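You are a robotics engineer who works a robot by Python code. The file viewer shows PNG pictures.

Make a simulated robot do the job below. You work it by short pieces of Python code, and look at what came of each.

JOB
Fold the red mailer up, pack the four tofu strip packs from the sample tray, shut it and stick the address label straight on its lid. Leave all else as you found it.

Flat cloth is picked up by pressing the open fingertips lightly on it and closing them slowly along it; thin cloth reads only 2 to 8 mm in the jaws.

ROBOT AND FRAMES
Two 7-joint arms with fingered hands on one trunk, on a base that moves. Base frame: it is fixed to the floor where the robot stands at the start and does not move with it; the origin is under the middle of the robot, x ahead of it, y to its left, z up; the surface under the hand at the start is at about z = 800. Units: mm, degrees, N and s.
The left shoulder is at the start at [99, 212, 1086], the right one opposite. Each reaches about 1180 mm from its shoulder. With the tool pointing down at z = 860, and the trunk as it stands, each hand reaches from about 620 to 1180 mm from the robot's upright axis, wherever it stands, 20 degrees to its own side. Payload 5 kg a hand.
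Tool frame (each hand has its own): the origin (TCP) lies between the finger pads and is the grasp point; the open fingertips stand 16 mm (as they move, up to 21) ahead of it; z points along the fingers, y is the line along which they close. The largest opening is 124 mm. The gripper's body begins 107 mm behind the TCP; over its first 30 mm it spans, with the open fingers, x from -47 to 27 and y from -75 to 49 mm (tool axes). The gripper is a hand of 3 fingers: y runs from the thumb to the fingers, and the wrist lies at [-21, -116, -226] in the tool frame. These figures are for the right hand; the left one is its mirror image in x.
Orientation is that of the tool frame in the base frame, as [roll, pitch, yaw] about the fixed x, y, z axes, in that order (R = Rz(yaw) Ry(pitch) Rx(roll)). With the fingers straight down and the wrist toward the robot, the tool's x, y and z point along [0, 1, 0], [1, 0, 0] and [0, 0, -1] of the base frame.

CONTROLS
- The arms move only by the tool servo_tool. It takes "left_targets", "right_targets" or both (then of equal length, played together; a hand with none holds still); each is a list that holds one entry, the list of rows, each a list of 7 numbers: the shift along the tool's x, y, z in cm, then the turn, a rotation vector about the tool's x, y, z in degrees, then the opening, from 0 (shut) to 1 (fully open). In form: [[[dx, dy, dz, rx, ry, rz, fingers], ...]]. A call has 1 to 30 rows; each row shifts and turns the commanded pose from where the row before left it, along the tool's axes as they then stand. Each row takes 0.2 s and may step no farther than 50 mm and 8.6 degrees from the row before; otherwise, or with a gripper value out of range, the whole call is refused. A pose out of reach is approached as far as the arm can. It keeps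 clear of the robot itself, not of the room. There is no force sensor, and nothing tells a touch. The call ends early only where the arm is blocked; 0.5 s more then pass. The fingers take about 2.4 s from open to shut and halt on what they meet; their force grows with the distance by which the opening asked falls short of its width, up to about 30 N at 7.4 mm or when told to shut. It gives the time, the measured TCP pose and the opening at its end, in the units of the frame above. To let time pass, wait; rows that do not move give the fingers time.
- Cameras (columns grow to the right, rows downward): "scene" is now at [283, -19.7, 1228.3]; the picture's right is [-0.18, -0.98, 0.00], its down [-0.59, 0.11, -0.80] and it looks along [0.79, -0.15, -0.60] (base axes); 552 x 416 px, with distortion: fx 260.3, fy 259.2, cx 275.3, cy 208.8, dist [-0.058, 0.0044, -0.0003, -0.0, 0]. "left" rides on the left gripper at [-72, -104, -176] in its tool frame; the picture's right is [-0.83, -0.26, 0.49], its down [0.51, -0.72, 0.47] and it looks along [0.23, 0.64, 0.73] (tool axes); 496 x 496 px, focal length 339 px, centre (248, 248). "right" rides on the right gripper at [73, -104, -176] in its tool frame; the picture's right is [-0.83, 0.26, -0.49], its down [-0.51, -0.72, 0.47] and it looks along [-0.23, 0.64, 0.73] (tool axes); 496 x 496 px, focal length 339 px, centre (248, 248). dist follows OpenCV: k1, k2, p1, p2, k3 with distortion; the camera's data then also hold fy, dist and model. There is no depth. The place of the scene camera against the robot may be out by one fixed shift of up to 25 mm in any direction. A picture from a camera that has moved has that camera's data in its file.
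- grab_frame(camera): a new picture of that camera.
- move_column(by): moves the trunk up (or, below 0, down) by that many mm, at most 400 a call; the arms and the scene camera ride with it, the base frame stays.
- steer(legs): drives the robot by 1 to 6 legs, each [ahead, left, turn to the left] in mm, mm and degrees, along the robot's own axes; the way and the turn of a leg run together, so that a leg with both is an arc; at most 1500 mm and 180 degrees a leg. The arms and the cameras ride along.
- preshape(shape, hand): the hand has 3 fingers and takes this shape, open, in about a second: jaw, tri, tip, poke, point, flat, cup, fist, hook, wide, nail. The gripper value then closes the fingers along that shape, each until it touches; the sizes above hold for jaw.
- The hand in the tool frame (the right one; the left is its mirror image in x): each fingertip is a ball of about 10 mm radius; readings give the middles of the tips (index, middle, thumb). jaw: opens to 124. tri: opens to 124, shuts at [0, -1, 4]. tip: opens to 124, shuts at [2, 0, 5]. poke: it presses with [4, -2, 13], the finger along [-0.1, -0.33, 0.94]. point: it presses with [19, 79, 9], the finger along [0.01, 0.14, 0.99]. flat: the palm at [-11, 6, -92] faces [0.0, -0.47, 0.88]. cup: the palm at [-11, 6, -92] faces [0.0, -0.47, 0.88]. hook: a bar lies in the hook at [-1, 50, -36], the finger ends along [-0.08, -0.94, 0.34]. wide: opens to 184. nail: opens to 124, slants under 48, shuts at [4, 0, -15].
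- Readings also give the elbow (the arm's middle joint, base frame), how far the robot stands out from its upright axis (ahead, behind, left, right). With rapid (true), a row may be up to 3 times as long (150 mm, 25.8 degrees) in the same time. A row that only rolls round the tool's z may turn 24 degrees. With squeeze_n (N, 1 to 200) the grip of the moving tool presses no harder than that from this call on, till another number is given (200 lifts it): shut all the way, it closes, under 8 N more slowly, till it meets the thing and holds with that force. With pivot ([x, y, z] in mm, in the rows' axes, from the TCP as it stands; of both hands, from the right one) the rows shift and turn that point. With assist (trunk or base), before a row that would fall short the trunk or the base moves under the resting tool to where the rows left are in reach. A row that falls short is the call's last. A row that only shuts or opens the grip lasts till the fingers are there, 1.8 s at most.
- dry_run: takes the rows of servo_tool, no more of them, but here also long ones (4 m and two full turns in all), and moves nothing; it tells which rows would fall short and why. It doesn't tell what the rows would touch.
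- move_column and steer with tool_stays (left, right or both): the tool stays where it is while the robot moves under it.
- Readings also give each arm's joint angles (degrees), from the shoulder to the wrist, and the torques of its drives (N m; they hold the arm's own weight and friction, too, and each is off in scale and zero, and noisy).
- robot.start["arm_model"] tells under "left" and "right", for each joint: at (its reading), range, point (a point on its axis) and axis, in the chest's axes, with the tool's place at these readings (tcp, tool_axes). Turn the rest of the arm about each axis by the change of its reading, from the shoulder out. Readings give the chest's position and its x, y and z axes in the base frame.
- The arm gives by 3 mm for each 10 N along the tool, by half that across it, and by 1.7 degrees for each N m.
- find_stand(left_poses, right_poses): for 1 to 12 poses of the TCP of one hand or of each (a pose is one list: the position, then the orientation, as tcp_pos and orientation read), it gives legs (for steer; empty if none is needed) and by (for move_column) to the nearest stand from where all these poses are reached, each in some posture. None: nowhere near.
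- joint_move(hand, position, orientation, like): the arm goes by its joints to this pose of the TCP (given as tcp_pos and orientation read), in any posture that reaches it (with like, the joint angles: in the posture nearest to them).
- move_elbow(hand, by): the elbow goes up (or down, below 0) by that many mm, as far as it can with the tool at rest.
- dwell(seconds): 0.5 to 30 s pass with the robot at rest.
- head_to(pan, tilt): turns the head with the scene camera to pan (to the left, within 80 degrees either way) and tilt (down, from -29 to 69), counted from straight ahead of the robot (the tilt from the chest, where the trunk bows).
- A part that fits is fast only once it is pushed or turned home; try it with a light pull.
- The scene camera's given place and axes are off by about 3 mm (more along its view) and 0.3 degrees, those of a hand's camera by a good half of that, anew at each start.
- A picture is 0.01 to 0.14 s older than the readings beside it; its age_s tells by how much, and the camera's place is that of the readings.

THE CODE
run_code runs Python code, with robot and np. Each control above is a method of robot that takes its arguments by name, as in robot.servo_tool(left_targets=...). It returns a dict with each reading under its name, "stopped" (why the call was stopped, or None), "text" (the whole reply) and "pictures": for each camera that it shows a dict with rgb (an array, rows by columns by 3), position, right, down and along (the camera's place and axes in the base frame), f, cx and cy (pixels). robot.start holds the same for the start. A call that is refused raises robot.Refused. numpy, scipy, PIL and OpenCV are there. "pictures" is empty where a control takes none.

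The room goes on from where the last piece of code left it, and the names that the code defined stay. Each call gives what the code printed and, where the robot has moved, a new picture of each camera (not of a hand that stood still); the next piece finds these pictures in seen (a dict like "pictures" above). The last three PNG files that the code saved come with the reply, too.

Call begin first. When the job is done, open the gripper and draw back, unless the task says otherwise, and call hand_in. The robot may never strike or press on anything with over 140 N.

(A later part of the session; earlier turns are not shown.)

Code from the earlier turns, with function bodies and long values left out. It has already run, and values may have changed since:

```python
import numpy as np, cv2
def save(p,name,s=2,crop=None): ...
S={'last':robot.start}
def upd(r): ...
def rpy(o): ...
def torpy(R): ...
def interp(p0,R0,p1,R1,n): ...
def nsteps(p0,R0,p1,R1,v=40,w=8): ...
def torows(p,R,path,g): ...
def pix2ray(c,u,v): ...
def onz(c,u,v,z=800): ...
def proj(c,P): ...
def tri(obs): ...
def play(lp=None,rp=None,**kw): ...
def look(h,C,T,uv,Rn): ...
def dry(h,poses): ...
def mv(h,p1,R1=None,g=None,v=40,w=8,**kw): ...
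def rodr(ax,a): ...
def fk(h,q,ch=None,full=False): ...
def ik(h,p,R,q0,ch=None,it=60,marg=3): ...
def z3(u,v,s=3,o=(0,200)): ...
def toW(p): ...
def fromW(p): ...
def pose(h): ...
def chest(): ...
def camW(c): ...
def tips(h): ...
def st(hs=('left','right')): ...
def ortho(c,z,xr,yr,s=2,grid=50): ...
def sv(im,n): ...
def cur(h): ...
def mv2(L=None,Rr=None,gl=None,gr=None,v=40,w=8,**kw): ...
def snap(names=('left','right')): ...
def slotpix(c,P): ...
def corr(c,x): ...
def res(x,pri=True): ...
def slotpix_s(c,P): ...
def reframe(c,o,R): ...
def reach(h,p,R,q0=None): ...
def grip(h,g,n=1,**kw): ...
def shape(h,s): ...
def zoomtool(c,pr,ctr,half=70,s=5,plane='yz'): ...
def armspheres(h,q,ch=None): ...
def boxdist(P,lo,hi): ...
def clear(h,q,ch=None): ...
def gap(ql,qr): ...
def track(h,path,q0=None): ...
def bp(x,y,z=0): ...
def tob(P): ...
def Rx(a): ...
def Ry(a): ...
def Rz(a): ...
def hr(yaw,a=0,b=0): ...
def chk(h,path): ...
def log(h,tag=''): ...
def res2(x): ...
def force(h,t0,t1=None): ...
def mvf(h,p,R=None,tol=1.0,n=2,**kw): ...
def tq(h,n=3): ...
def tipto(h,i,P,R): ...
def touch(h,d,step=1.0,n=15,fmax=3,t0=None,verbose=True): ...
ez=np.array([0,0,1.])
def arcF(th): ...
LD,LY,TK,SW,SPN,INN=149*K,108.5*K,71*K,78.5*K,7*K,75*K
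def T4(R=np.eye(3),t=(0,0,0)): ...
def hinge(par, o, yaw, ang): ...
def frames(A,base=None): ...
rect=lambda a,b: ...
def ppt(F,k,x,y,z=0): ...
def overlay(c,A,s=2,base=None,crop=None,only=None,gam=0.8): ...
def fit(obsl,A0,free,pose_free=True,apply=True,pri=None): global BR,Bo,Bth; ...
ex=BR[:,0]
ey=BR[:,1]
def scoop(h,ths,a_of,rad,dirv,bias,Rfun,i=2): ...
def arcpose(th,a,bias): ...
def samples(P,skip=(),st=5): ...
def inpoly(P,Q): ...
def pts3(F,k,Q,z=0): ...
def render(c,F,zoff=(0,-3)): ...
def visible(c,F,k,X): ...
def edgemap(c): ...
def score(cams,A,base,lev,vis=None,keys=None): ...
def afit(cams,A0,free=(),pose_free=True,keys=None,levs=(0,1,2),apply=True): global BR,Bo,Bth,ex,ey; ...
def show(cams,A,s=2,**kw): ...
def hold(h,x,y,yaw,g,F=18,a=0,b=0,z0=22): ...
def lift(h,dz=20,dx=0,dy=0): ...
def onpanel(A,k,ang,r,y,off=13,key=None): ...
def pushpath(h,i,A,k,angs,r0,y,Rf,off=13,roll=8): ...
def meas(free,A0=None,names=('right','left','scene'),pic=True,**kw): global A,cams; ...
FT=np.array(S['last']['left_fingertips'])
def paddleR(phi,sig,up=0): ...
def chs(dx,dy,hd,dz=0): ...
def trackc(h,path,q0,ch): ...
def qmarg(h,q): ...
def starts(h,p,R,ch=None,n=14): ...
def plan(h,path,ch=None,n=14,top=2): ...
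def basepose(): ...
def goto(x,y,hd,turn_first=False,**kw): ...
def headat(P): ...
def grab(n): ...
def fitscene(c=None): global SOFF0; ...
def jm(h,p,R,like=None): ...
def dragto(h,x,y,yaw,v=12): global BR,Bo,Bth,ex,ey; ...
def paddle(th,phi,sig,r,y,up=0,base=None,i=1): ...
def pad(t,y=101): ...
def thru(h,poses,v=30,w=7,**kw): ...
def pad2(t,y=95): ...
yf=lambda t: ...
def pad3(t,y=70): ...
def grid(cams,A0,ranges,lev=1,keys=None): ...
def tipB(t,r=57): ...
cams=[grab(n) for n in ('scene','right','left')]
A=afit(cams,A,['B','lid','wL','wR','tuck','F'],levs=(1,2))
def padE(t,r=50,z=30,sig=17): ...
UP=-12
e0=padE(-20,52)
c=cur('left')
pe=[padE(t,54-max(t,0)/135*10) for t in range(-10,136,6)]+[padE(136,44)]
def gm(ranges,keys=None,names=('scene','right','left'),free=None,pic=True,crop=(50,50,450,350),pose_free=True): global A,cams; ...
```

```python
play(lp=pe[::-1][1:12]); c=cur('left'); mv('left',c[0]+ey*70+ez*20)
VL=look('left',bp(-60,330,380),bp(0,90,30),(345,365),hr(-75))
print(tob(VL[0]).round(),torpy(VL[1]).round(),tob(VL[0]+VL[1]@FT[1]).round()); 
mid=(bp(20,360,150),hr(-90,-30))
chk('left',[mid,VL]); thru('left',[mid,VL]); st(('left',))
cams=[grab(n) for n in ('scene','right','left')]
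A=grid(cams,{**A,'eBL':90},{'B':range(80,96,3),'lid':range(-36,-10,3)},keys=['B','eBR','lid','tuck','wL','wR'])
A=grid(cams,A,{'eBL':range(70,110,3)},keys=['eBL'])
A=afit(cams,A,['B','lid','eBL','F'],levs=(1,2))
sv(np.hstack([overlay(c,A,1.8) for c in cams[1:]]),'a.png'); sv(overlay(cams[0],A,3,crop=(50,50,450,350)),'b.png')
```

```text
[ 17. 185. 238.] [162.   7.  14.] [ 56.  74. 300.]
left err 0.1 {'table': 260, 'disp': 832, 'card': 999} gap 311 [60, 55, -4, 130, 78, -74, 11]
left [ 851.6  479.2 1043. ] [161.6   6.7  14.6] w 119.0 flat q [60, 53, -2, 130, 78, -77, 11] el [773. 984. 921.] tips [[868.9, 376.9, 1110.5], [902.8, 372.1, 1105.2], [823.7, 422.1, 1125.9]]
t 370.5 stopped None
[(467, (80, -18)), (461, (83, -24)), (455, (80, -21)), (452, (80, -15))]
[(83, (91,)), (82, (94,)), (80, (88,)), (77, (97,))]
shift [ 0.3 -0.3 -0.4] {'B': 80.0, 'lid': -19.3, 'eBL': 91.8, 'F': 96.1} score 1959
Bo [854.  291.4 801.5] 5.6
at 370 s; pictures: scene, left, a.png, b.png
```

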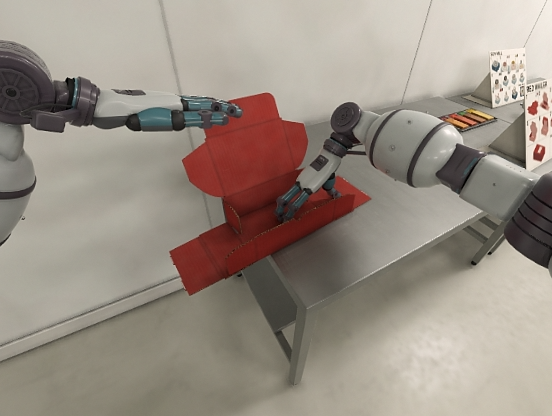

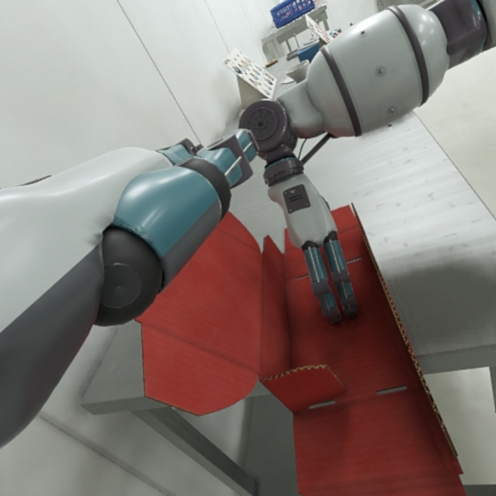

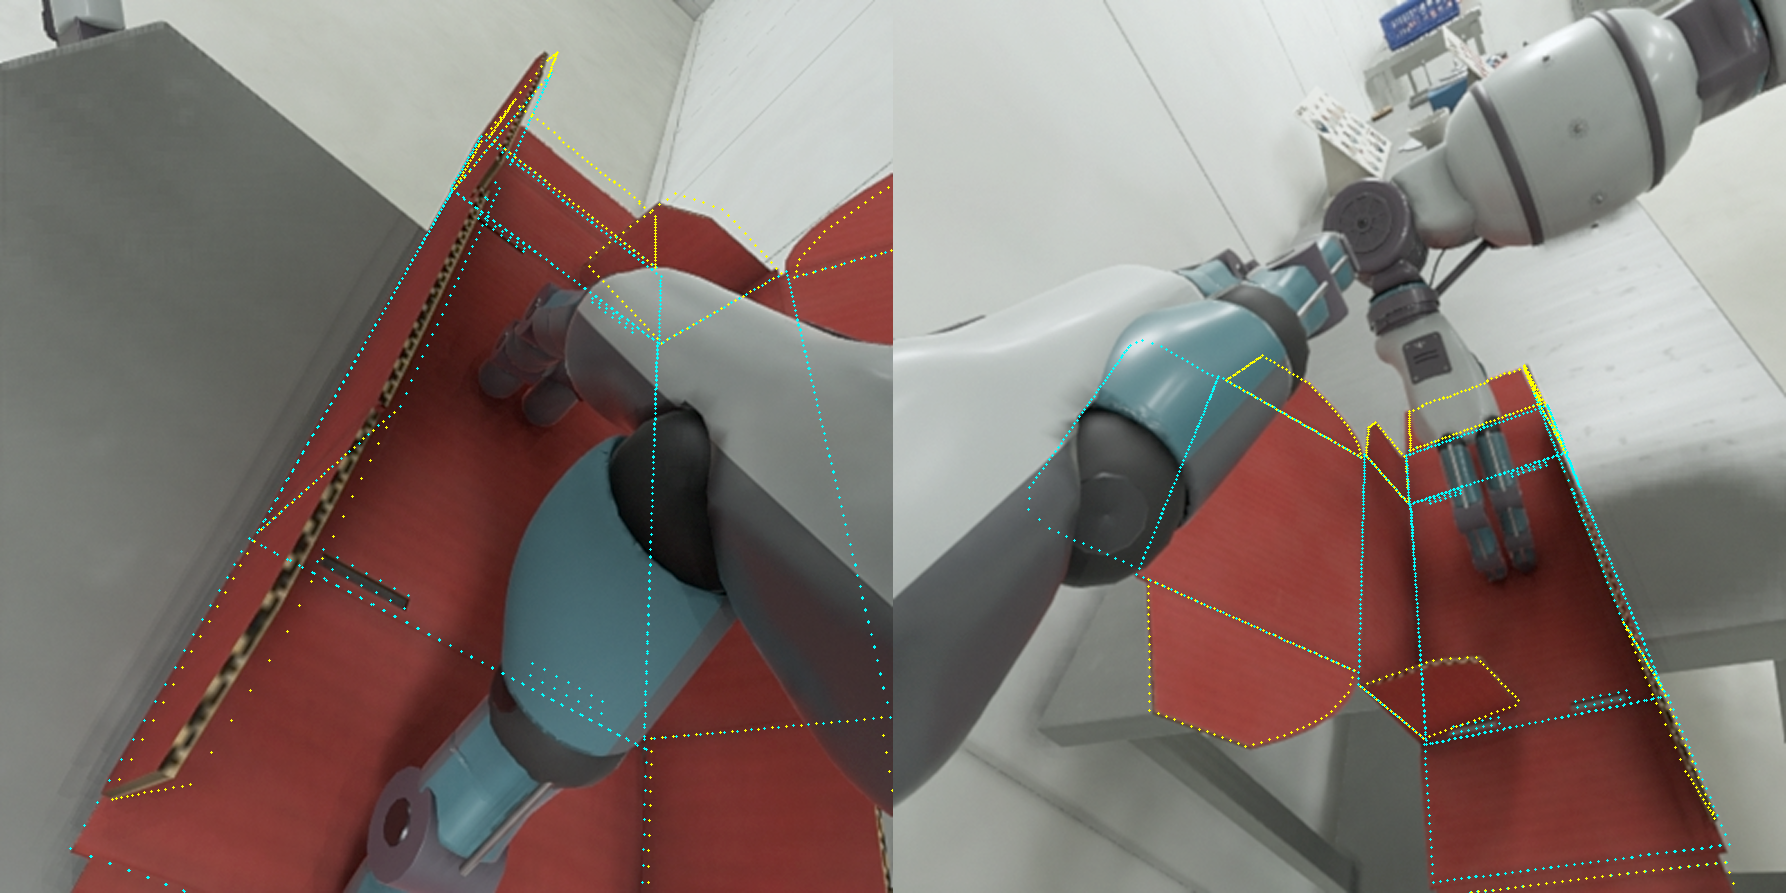

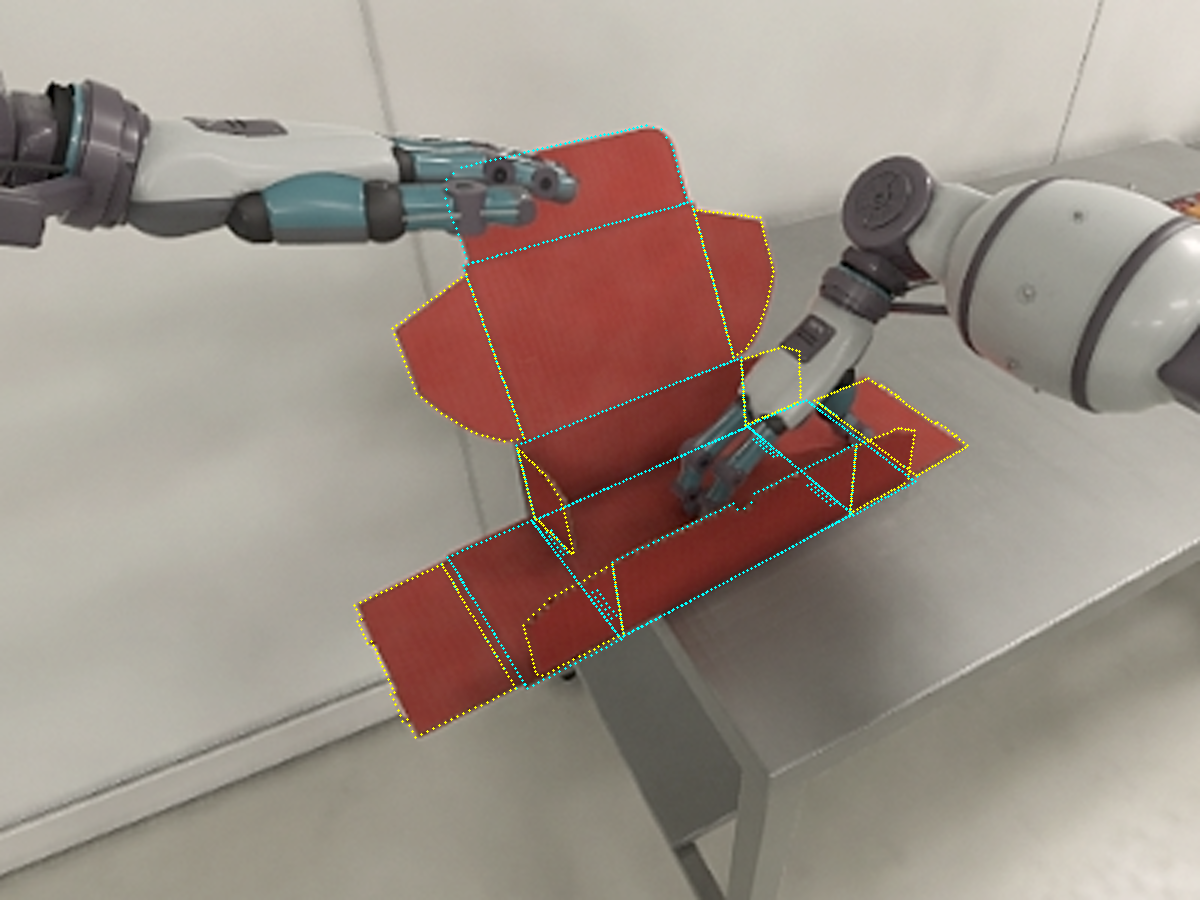

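```python
A['F']=91
def padF(t,r=50,z=30):
    R=paddleR(90,np.interp(t,[0,135],[-18,-5]),up=-18); F=frames({**A,'eFL':t}); return ppt(F,'eFL',r,z,-11.5)-R@FT[1],R
e0=padF(-25,54); up0=(e0[0]+ey*70+ez*130,e0[1]); up1=(e0[0]+ey*70,e0[1])
pth=[up0,up1,e0]+[padF(t) for t in (0,45,90,135)]
chk('left',pth); print(dry('left',pth)); print([tob(p+R@FT[1]).round() for p,R in pth], tob(e0[0]+e0[1]@[21,-116,-226]).round())
```

```text
left err 64.1 {'table': 124, 'disp': 802, 'card': 999} gap 222 [29, 62, -16, 126, 113, -35, 37]
left hand would fall short: row 1, 2, 3, 4 (row 1: joint 4 at its end (1 is at the shoulder); short by 107.0 mm and 35.0 degrees; another posture of the arm reaches the last pose; with assist the robot looks for a place from which the rows are in reach)
left fingertips at the last pose, as now bent (base frame): [[954.0, 478.0, 865.0], [954.0, 475.0, 830.0], [958.0, 521.0, 914.0]]
[array([-109.,  232.,  161.]), array([-109.,  232.,   31.]), array([-109.,  162.,   31.]), array([-87., 167.,  30.]), array([-49., 161.,  30.]), array([-26., 129.,  29.]), array([-32.,  90.,  29.])] [-142.  466.  121.]
at 370 s; pictures: scene
```

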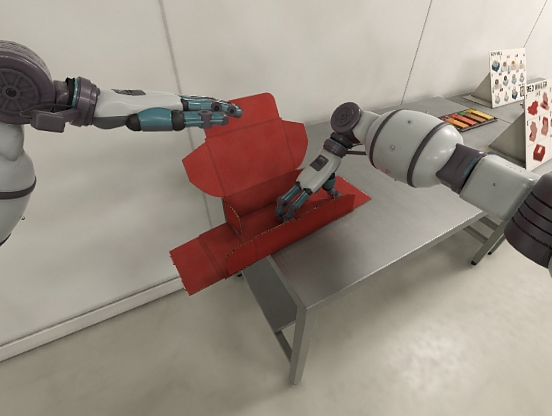

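```python
lift('right',60); mv('right',cur('right')[0]+ez*150-ex*60)
mv('left',[900,520,1080],hr(-60)); 
bx,by,bh=basepose()
def ride(P,x,y,hd): return np.array([x,y,0])+Rz(hd-bh)@(P-np.array([bx,by,0]))
for h in ('left','right'): print(h,[tob(ride(pose(h)[0],bx+(30-bx)*t,by+(310-by)*t,bh+(3-bh)*t)).round().tolist() for t in (0,0.5,1)], tob(ride(pose(h)[0],bx,by,3)).round(), tob(ride(pose(h)[0],30,310,bh)).round())
print(tob(ppt(frames(A),'tuck',TK,0)).round())
```

```text
left [[69.0, 223.0, 279.0], [-10.0, 293.0, 279.0], [-170.0, 361.0, 279.0]] [ 49. 693. 279.] [-150. -109.  279.]
right [[-74.0, -99.0, 210.0], [-37.0, -57.0, 209.0], [-77.0, 22.0, 210.0]] [142. 353. 210.] [-293. -430.  210.]
[198.  -0. 270.]
at 375 s; pictures: scene, right, left
```

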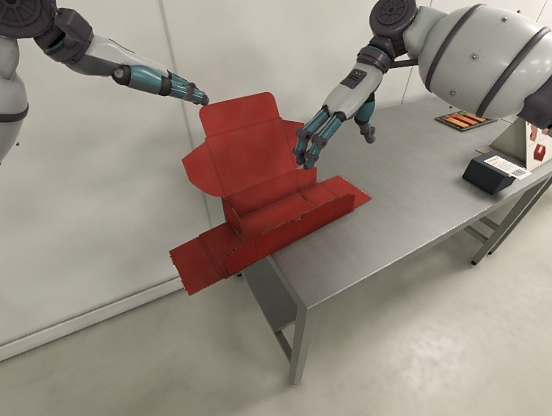

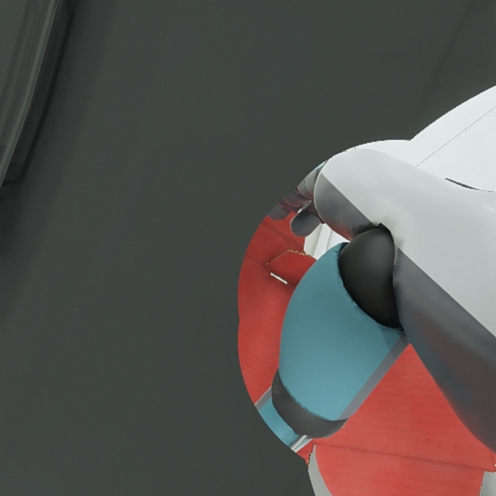

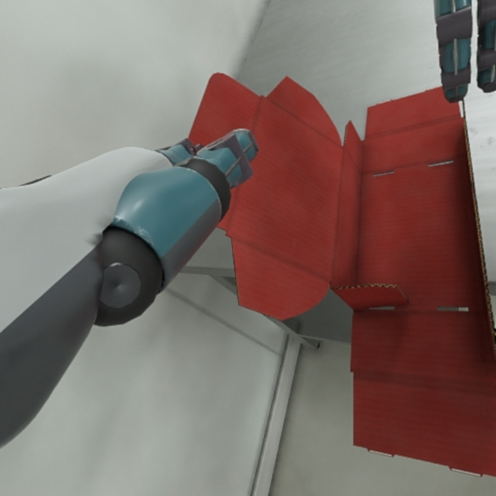

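```python
goto(45,310,3); headat(bp(0,0,30)); SOFF0=Rz(-basepose()[2])@np.array([-11,17,-3.])
shape('left','poke'); shape('right','wide')
mv2((bp(-60,230,200),hr(-45)),(bp(-30,-110,170),hr(80))); st()
meas([],names=('left','right'),pic=True); fitscene(); sv(overlay(grab('scene'),A,3,crop=(80,60,480,360)),'b.png')
```

```text
base [ 49.7 311.1   3.7] None
left [ 770.9  510.6 1002.8] [179.9  -0.2  50.4] w 0.0 poke q [86, 39, -32, 111, 67, -92, 6] el [428. 836. 962.] tips [[769.0, 505.9, 998.6], [776.2, 523.4, 1058.6], [762.8, 507.3, 1053.1]]
right [835.5 177.1 971.8] [179.8   0.  175.9] w 183.7 wide q [118, 50, -79, 90, 113, -70, -46] el [ 505. -218. 1146.] tips [[834.2, 279.5, 991.0], [858.8, 277.2, 990.1], [828.8, 73.6, 991.8]]
t 386.2 stopped None
shift [1.  1.6 0.1] {} score 1467
Bo [854.9 293.1 801.5] 5.7
scene offset W [-10.9  17.2  -2. ]
at 386 s; pictures: scene, right, left, a.png, b.png
```

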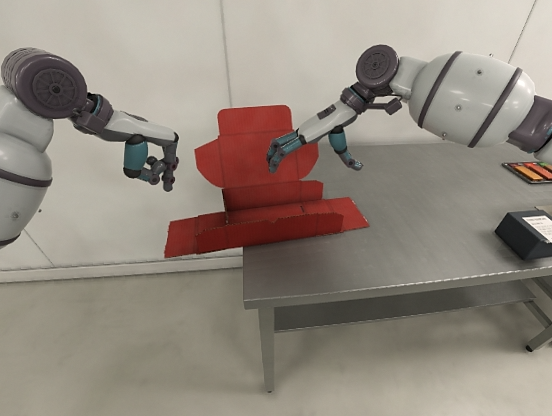

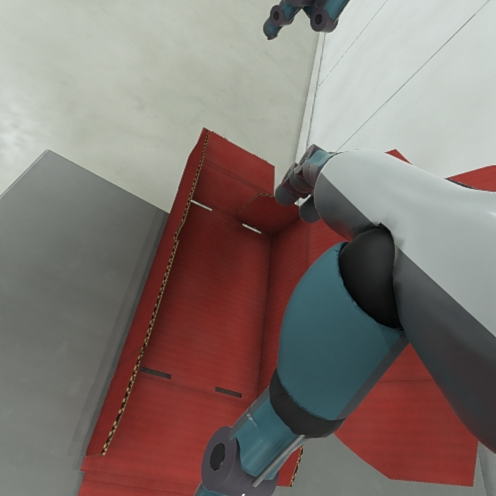

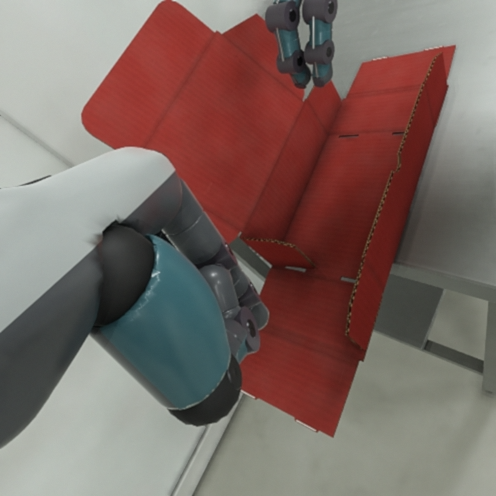

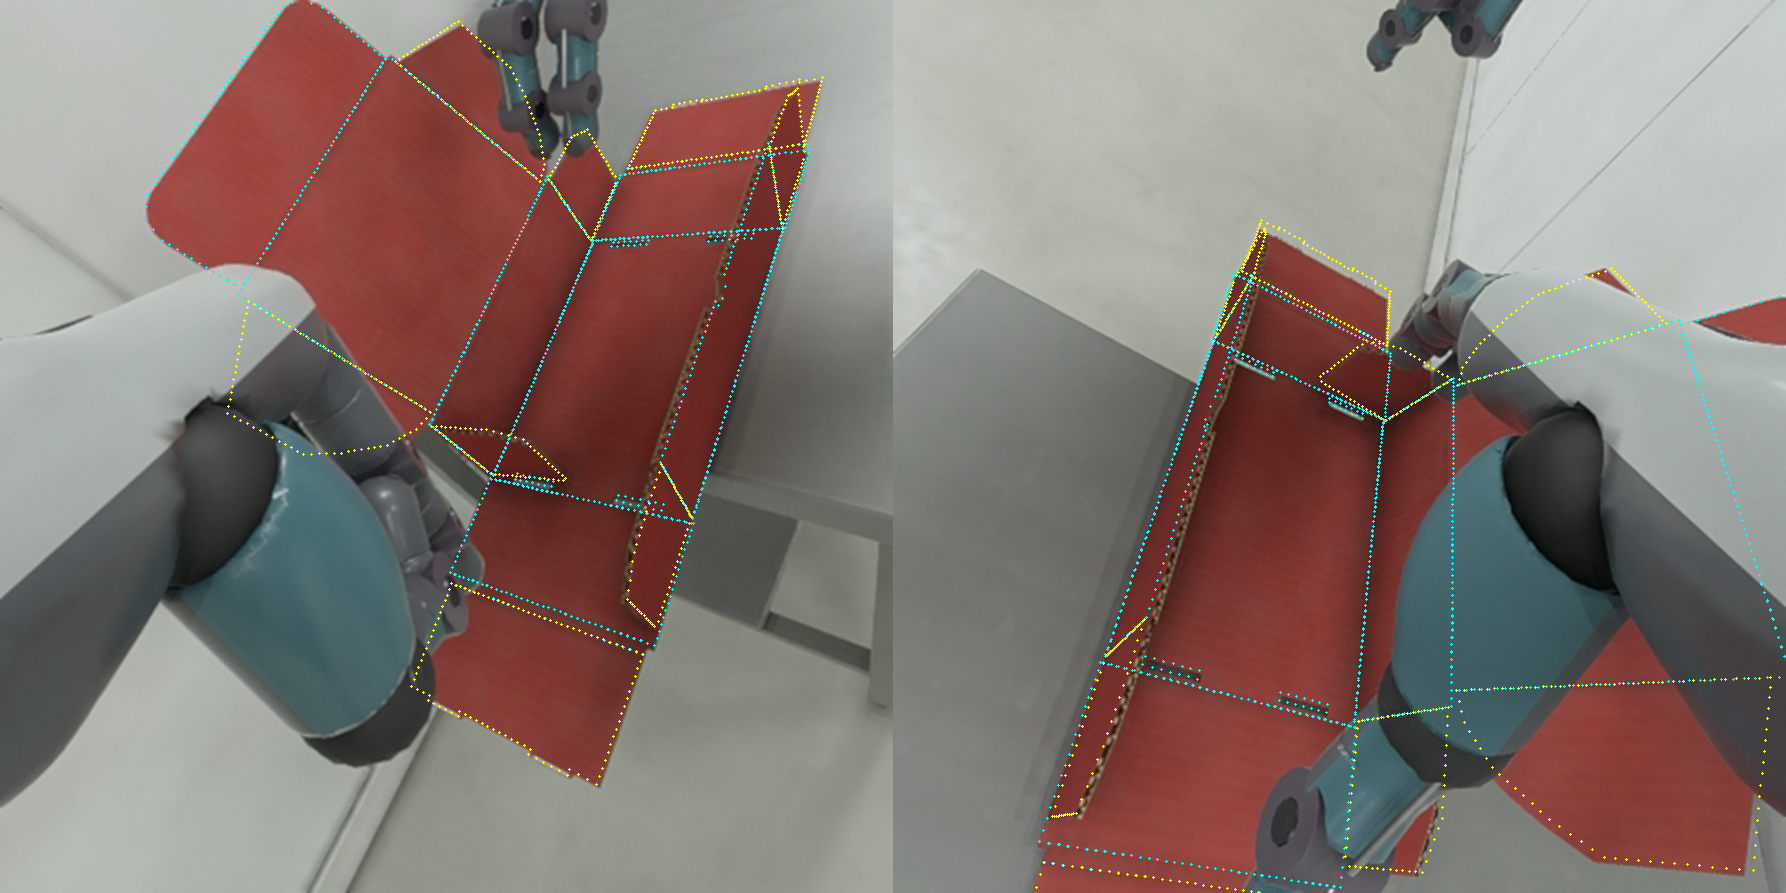

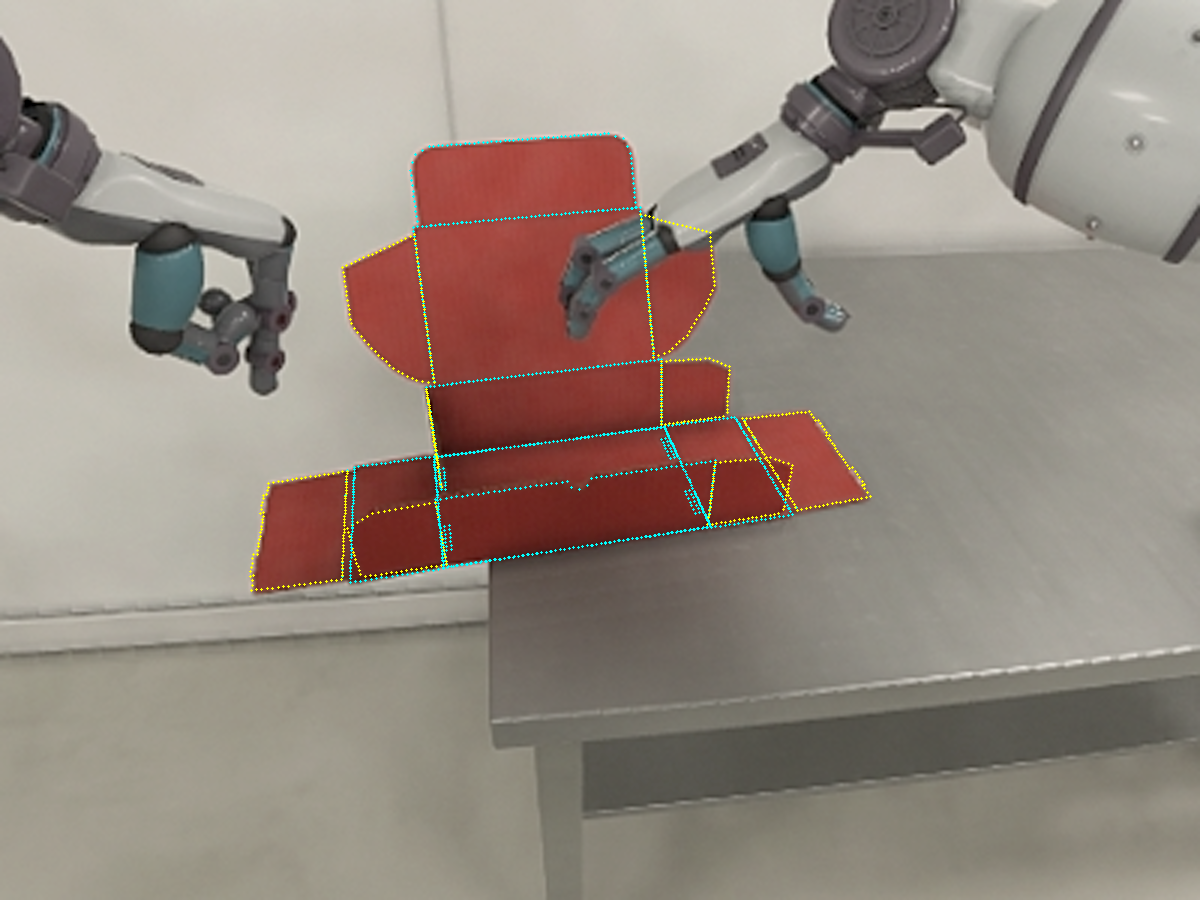

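```python
A['F']=92.5
grip('right',0.9); mv('right',bp(-5,-100,110),hr(90)); mv('right',bp(-5,-100,30),hr(90)); hold('right',-5,-100,90,0.9,F=20,z0=10)
PK={'left':np.array(S['last']['left_fingertips'][0])}; print(PK)
def earpose(h,k,t,R,r=50,z=50,off=11):
    sg=1 if k in ('eFL','eBR') else -1
    F=frames({**A,k:t,'F':min(A['F'],90.5)}); return ppt(F,k,r,sg*z,-off)-R@PK[h],R
pe=[earpose('left','eFL',t,hr(np.interp(t,[0,135],[-25,-95]),-20),r=np.interp(t,[0,135],[55,48])) for t in list(range(-22,137,6))+[137]]
up0=(pe[0][0]+ez*90,pe[0][1]); chk('left',[up0]+pe[::5])
mv('left',*up0); mvf('left',*pe[0]); play(lp=pe[1:]); upd(robot.dwell(seconds=1)); print(tob(tips('left')).round())
gm({'eFL':range(115,150,3)})
```

```text
hold right True [-0.7 -2.5 23.3] [[-12.0, -8.0, 9.0], [11.0, -4.0, 11.0], [-4.0, -190.0, 9.0]]
{'left': array([-4.9,  1.5,  4.2])}
left err 0.2 {'table': 116, 'disp': 707, 'card': 958} gap 134 [84, 32, -45, 87, 101, -71, -54]
[[-34.  95.  49.]
 [-14. 113. 103.]
 [-35. 113.  98.]]
[(70, (130,)), (70, (133,)), (68, (148,)), (68, (136,))]
shift [ 4.  -4.6 -0.7] {'eFL': 131.0} score 1681
Bo [858.9 288.4 801.5] 5.0
at 410 s; pictures: scene, right, left, a.png, b.png
```

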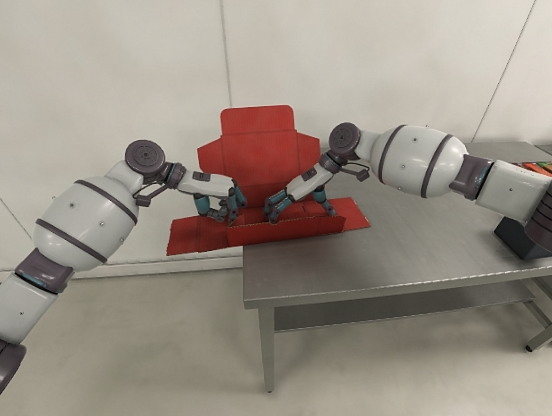

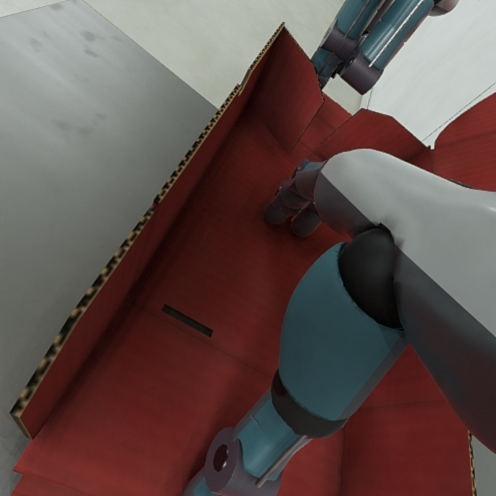

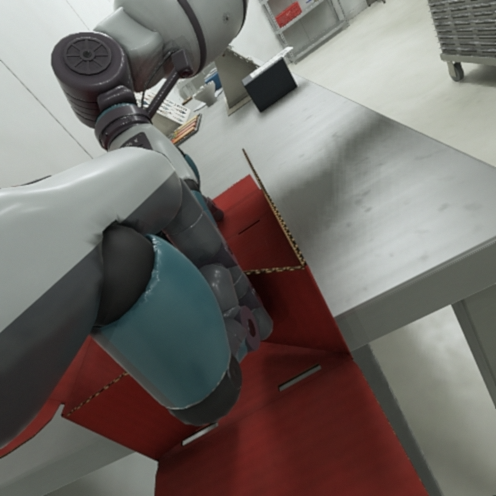

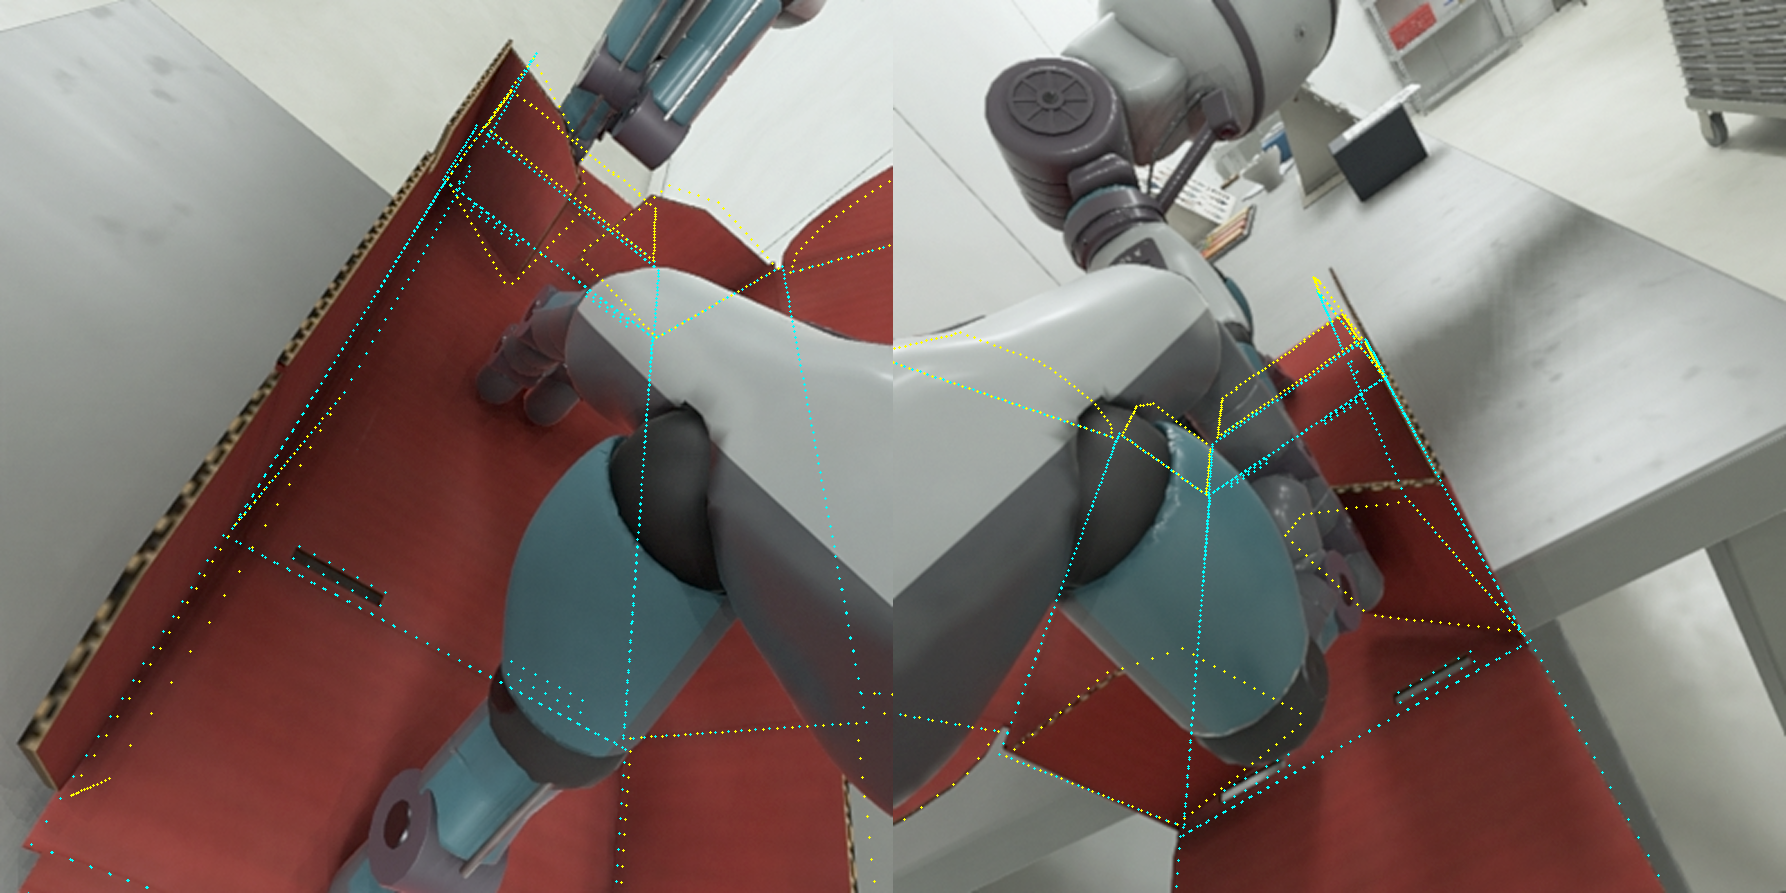

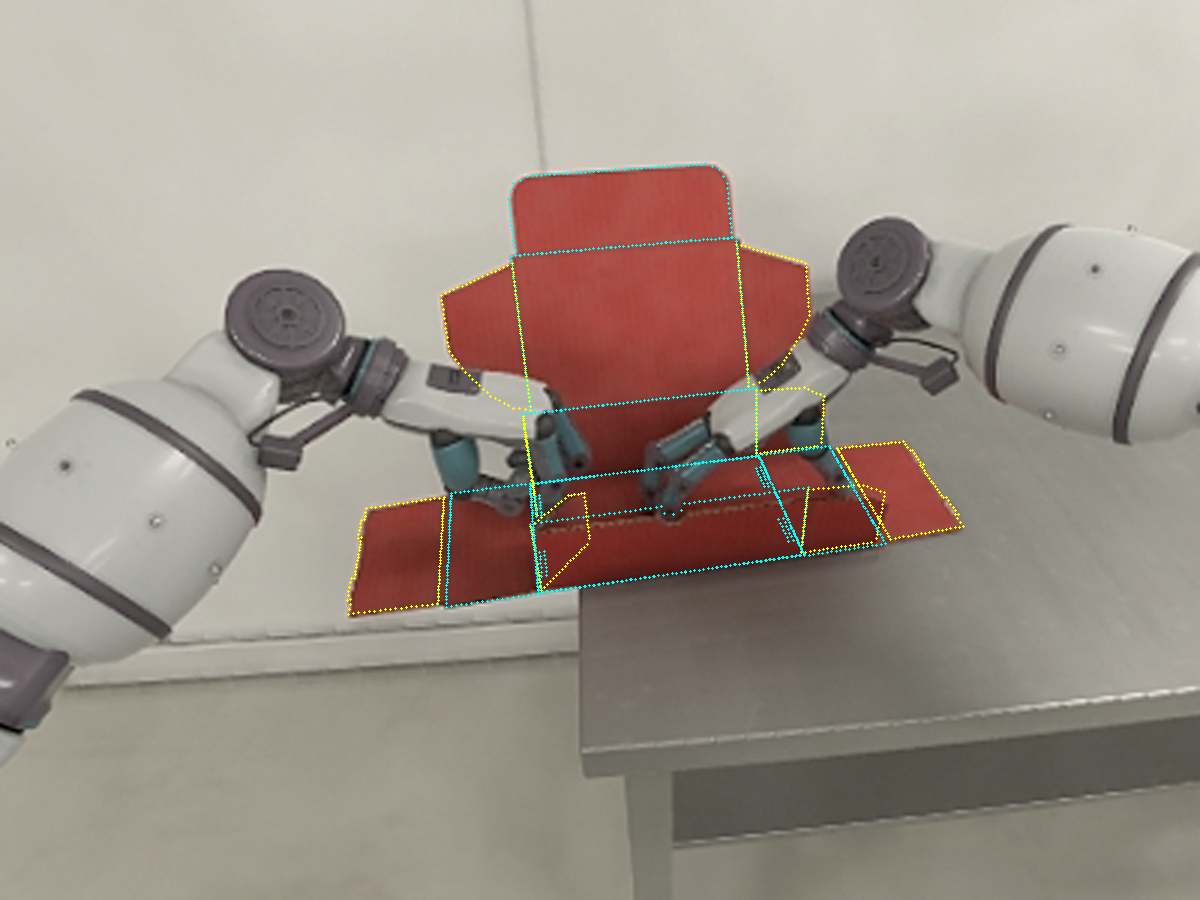

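```python
gm({'F':range(76,94,2),'eFL':range(112,140,3)},keys=['F','eFR','eFL'],pic=False)
c=cur('left'); mv('left',c[0]-ex*3-ey*6,v=4); upd(robot.dwell(seconds=0.5))
gm({'F':range(76,94,2),'eFL':range(118,148,3)},keys=['F','eFR','eFL'],pic=False)
play(lp=pe[::-1][1:12]); c=cur('left'); mv('left',c[0]+ey*30+ez*10); mv('left',bp(-10,230,150),hr(-80))
A.update(F=90,eFL=90); gm({'F':range(82,96,2),'eFL':range(70,110,3)},keys=['F','eFR','eFL'],free=['F','eFL','eBL','B','lid'])
```

```text
[(424, (88, 130)), (424, (88, 133)), (421, (88, 127)), (421, (88, 136))]
shift [0.  0.  0.1] {'F': 88.3, 'eFL': 128.6} score 1734
Bo [858.9 288.4 801.5] 5.2
[(419, (88, 139)), (419, (88, 136)), (418, (84, 136)), (418, (88, 133))]
shift [0.  0.4 0.1] {'F': 88.0, 'eFL': 139.0} score 1683
Bo [858.9 288.8 801.5] 5.3
[(445, (90, 100)), (445, (90, 103)), (443, (90, 97)), (441, (90, 106))]
shift [ 0.  -0.6 -0.7] {'F': 89.7, 'eFL': 101.0, 'eBL': 91.4, 'B': 82.0, 'lid': -20.3} score 2196
Bo [858.9 288.2 801.5] 4.7
at 416 s; pictures: scene, left, a.png, b.png
```

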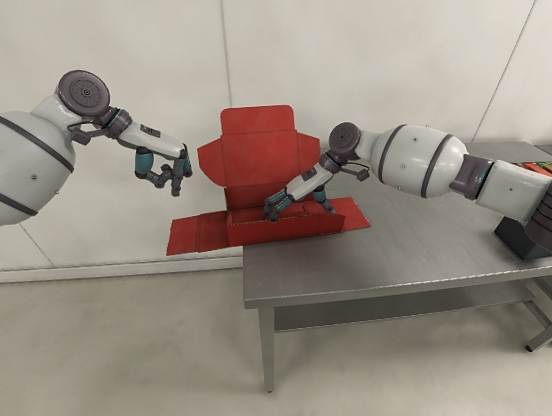

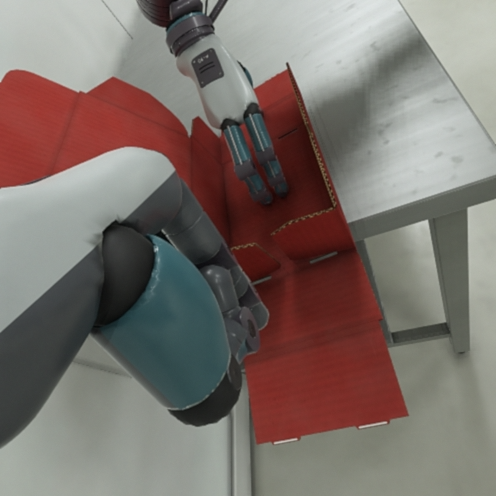

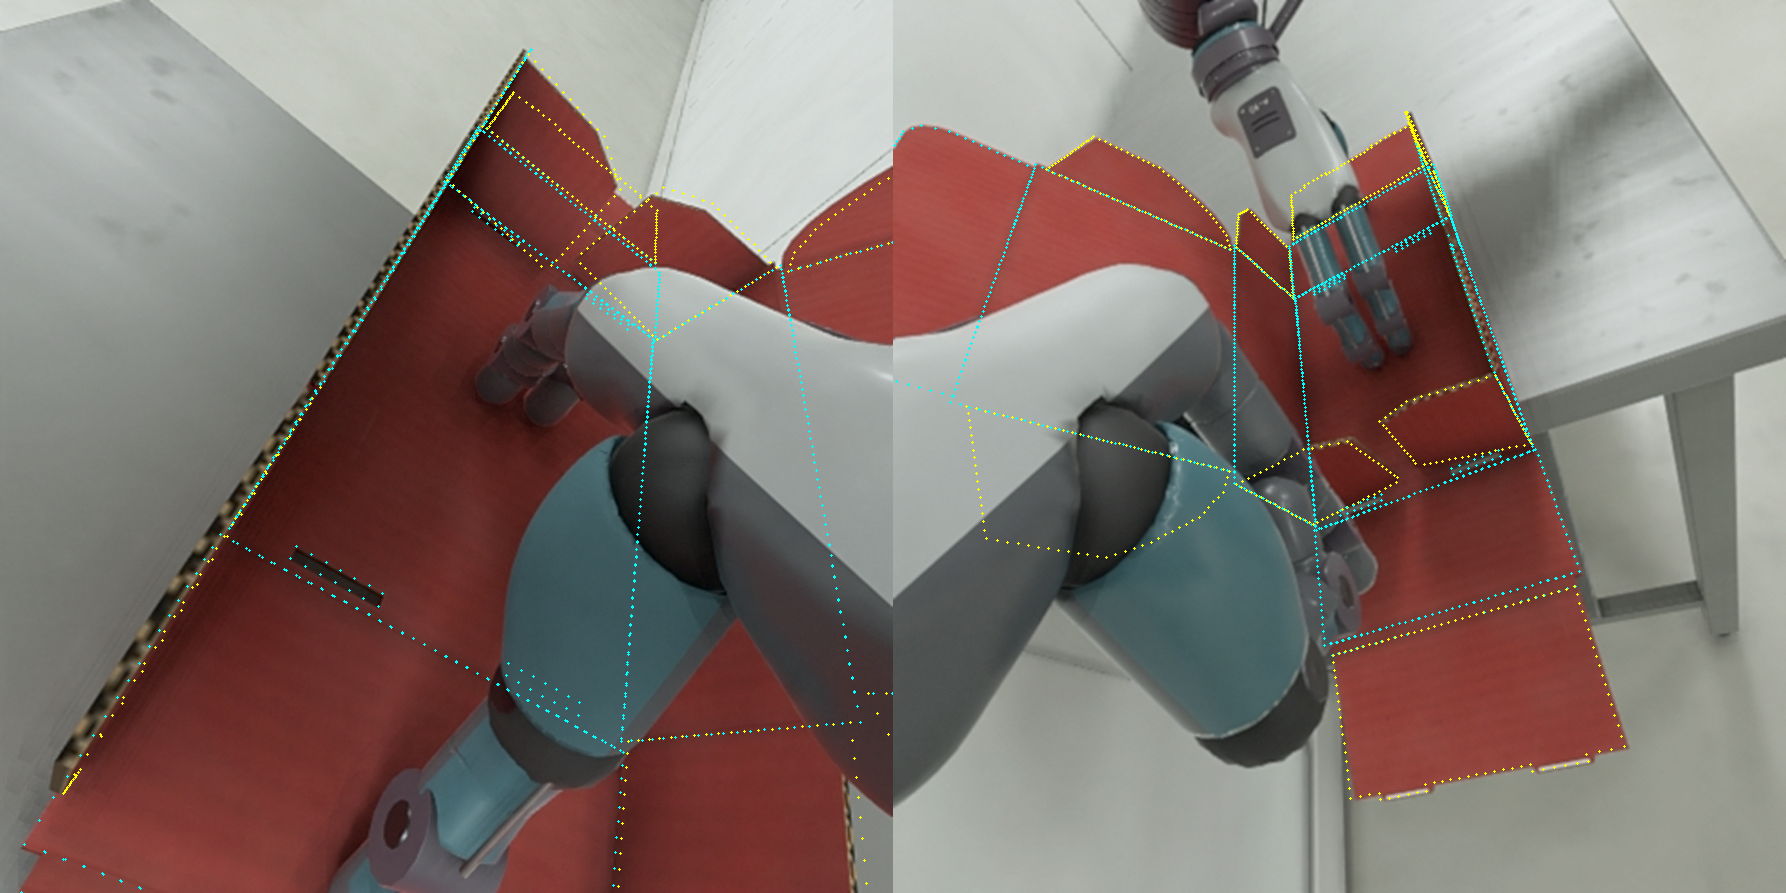

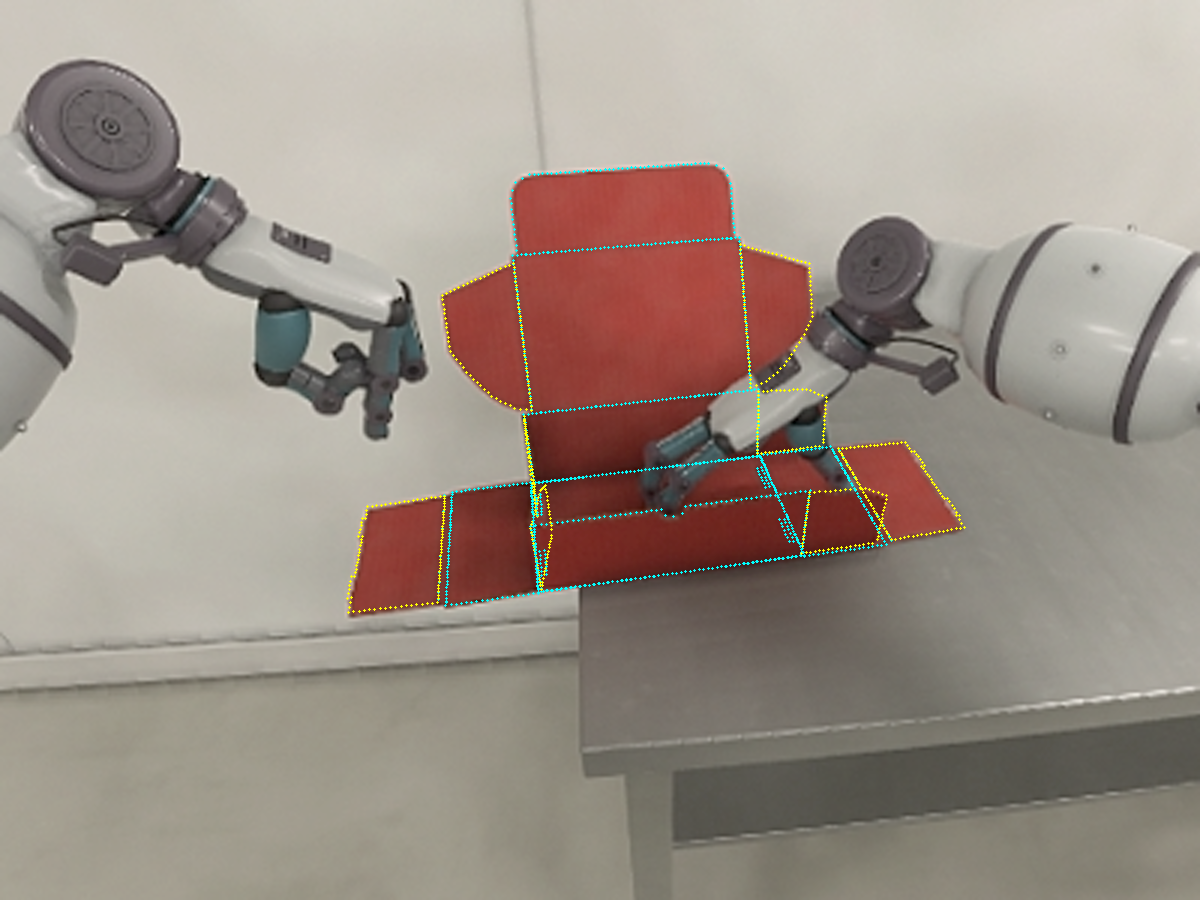

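```python
Rn=hr(-90,8)
pn=[earpose('left','eFL',t,Rn,r=48,z=54,off=-11) for t in (116,108,100,94,88,84)]
up0=(pn[0][0]+ez*70,Rn); chk('left',[up0,pn[0],pn[-1]])
mv('left',*up0); mvf('left',*pn[0]); play(lp=pn[1:]); upd(robot.dwell(seconds=0.5)); print(tob(tips('left')).round())
play(lp=pn[::-1][1:]); mv('left',*up0); mv('left',bp(-10,230,150),hr(-80))
gm({'eFL':range(76,110,3)},keys=['F','eFR','eFL'],free=['F','eFL','eBL'])
```

```text
left err 0.0 {'table': 120, 'disp': 643, 'card': 894} gap 74 [95, 28, -55, 85, 83, -85, -41]
[[-28. 114.  54.]
 [-10. 110. 114.]
 [-31. 111. 108.]]
[(393, (85,)), (387, (91,)), (387, (88,)), (386, (82,))]
shift [-0.7  0.4  0.1] {'F': 92.4, 'eFL': 88.7, 'eBL': 93.4} score 2144
Bo [858.2 288.5 801.5] 4.8
at 425 s; pictures: scene, a.png, b.png
```

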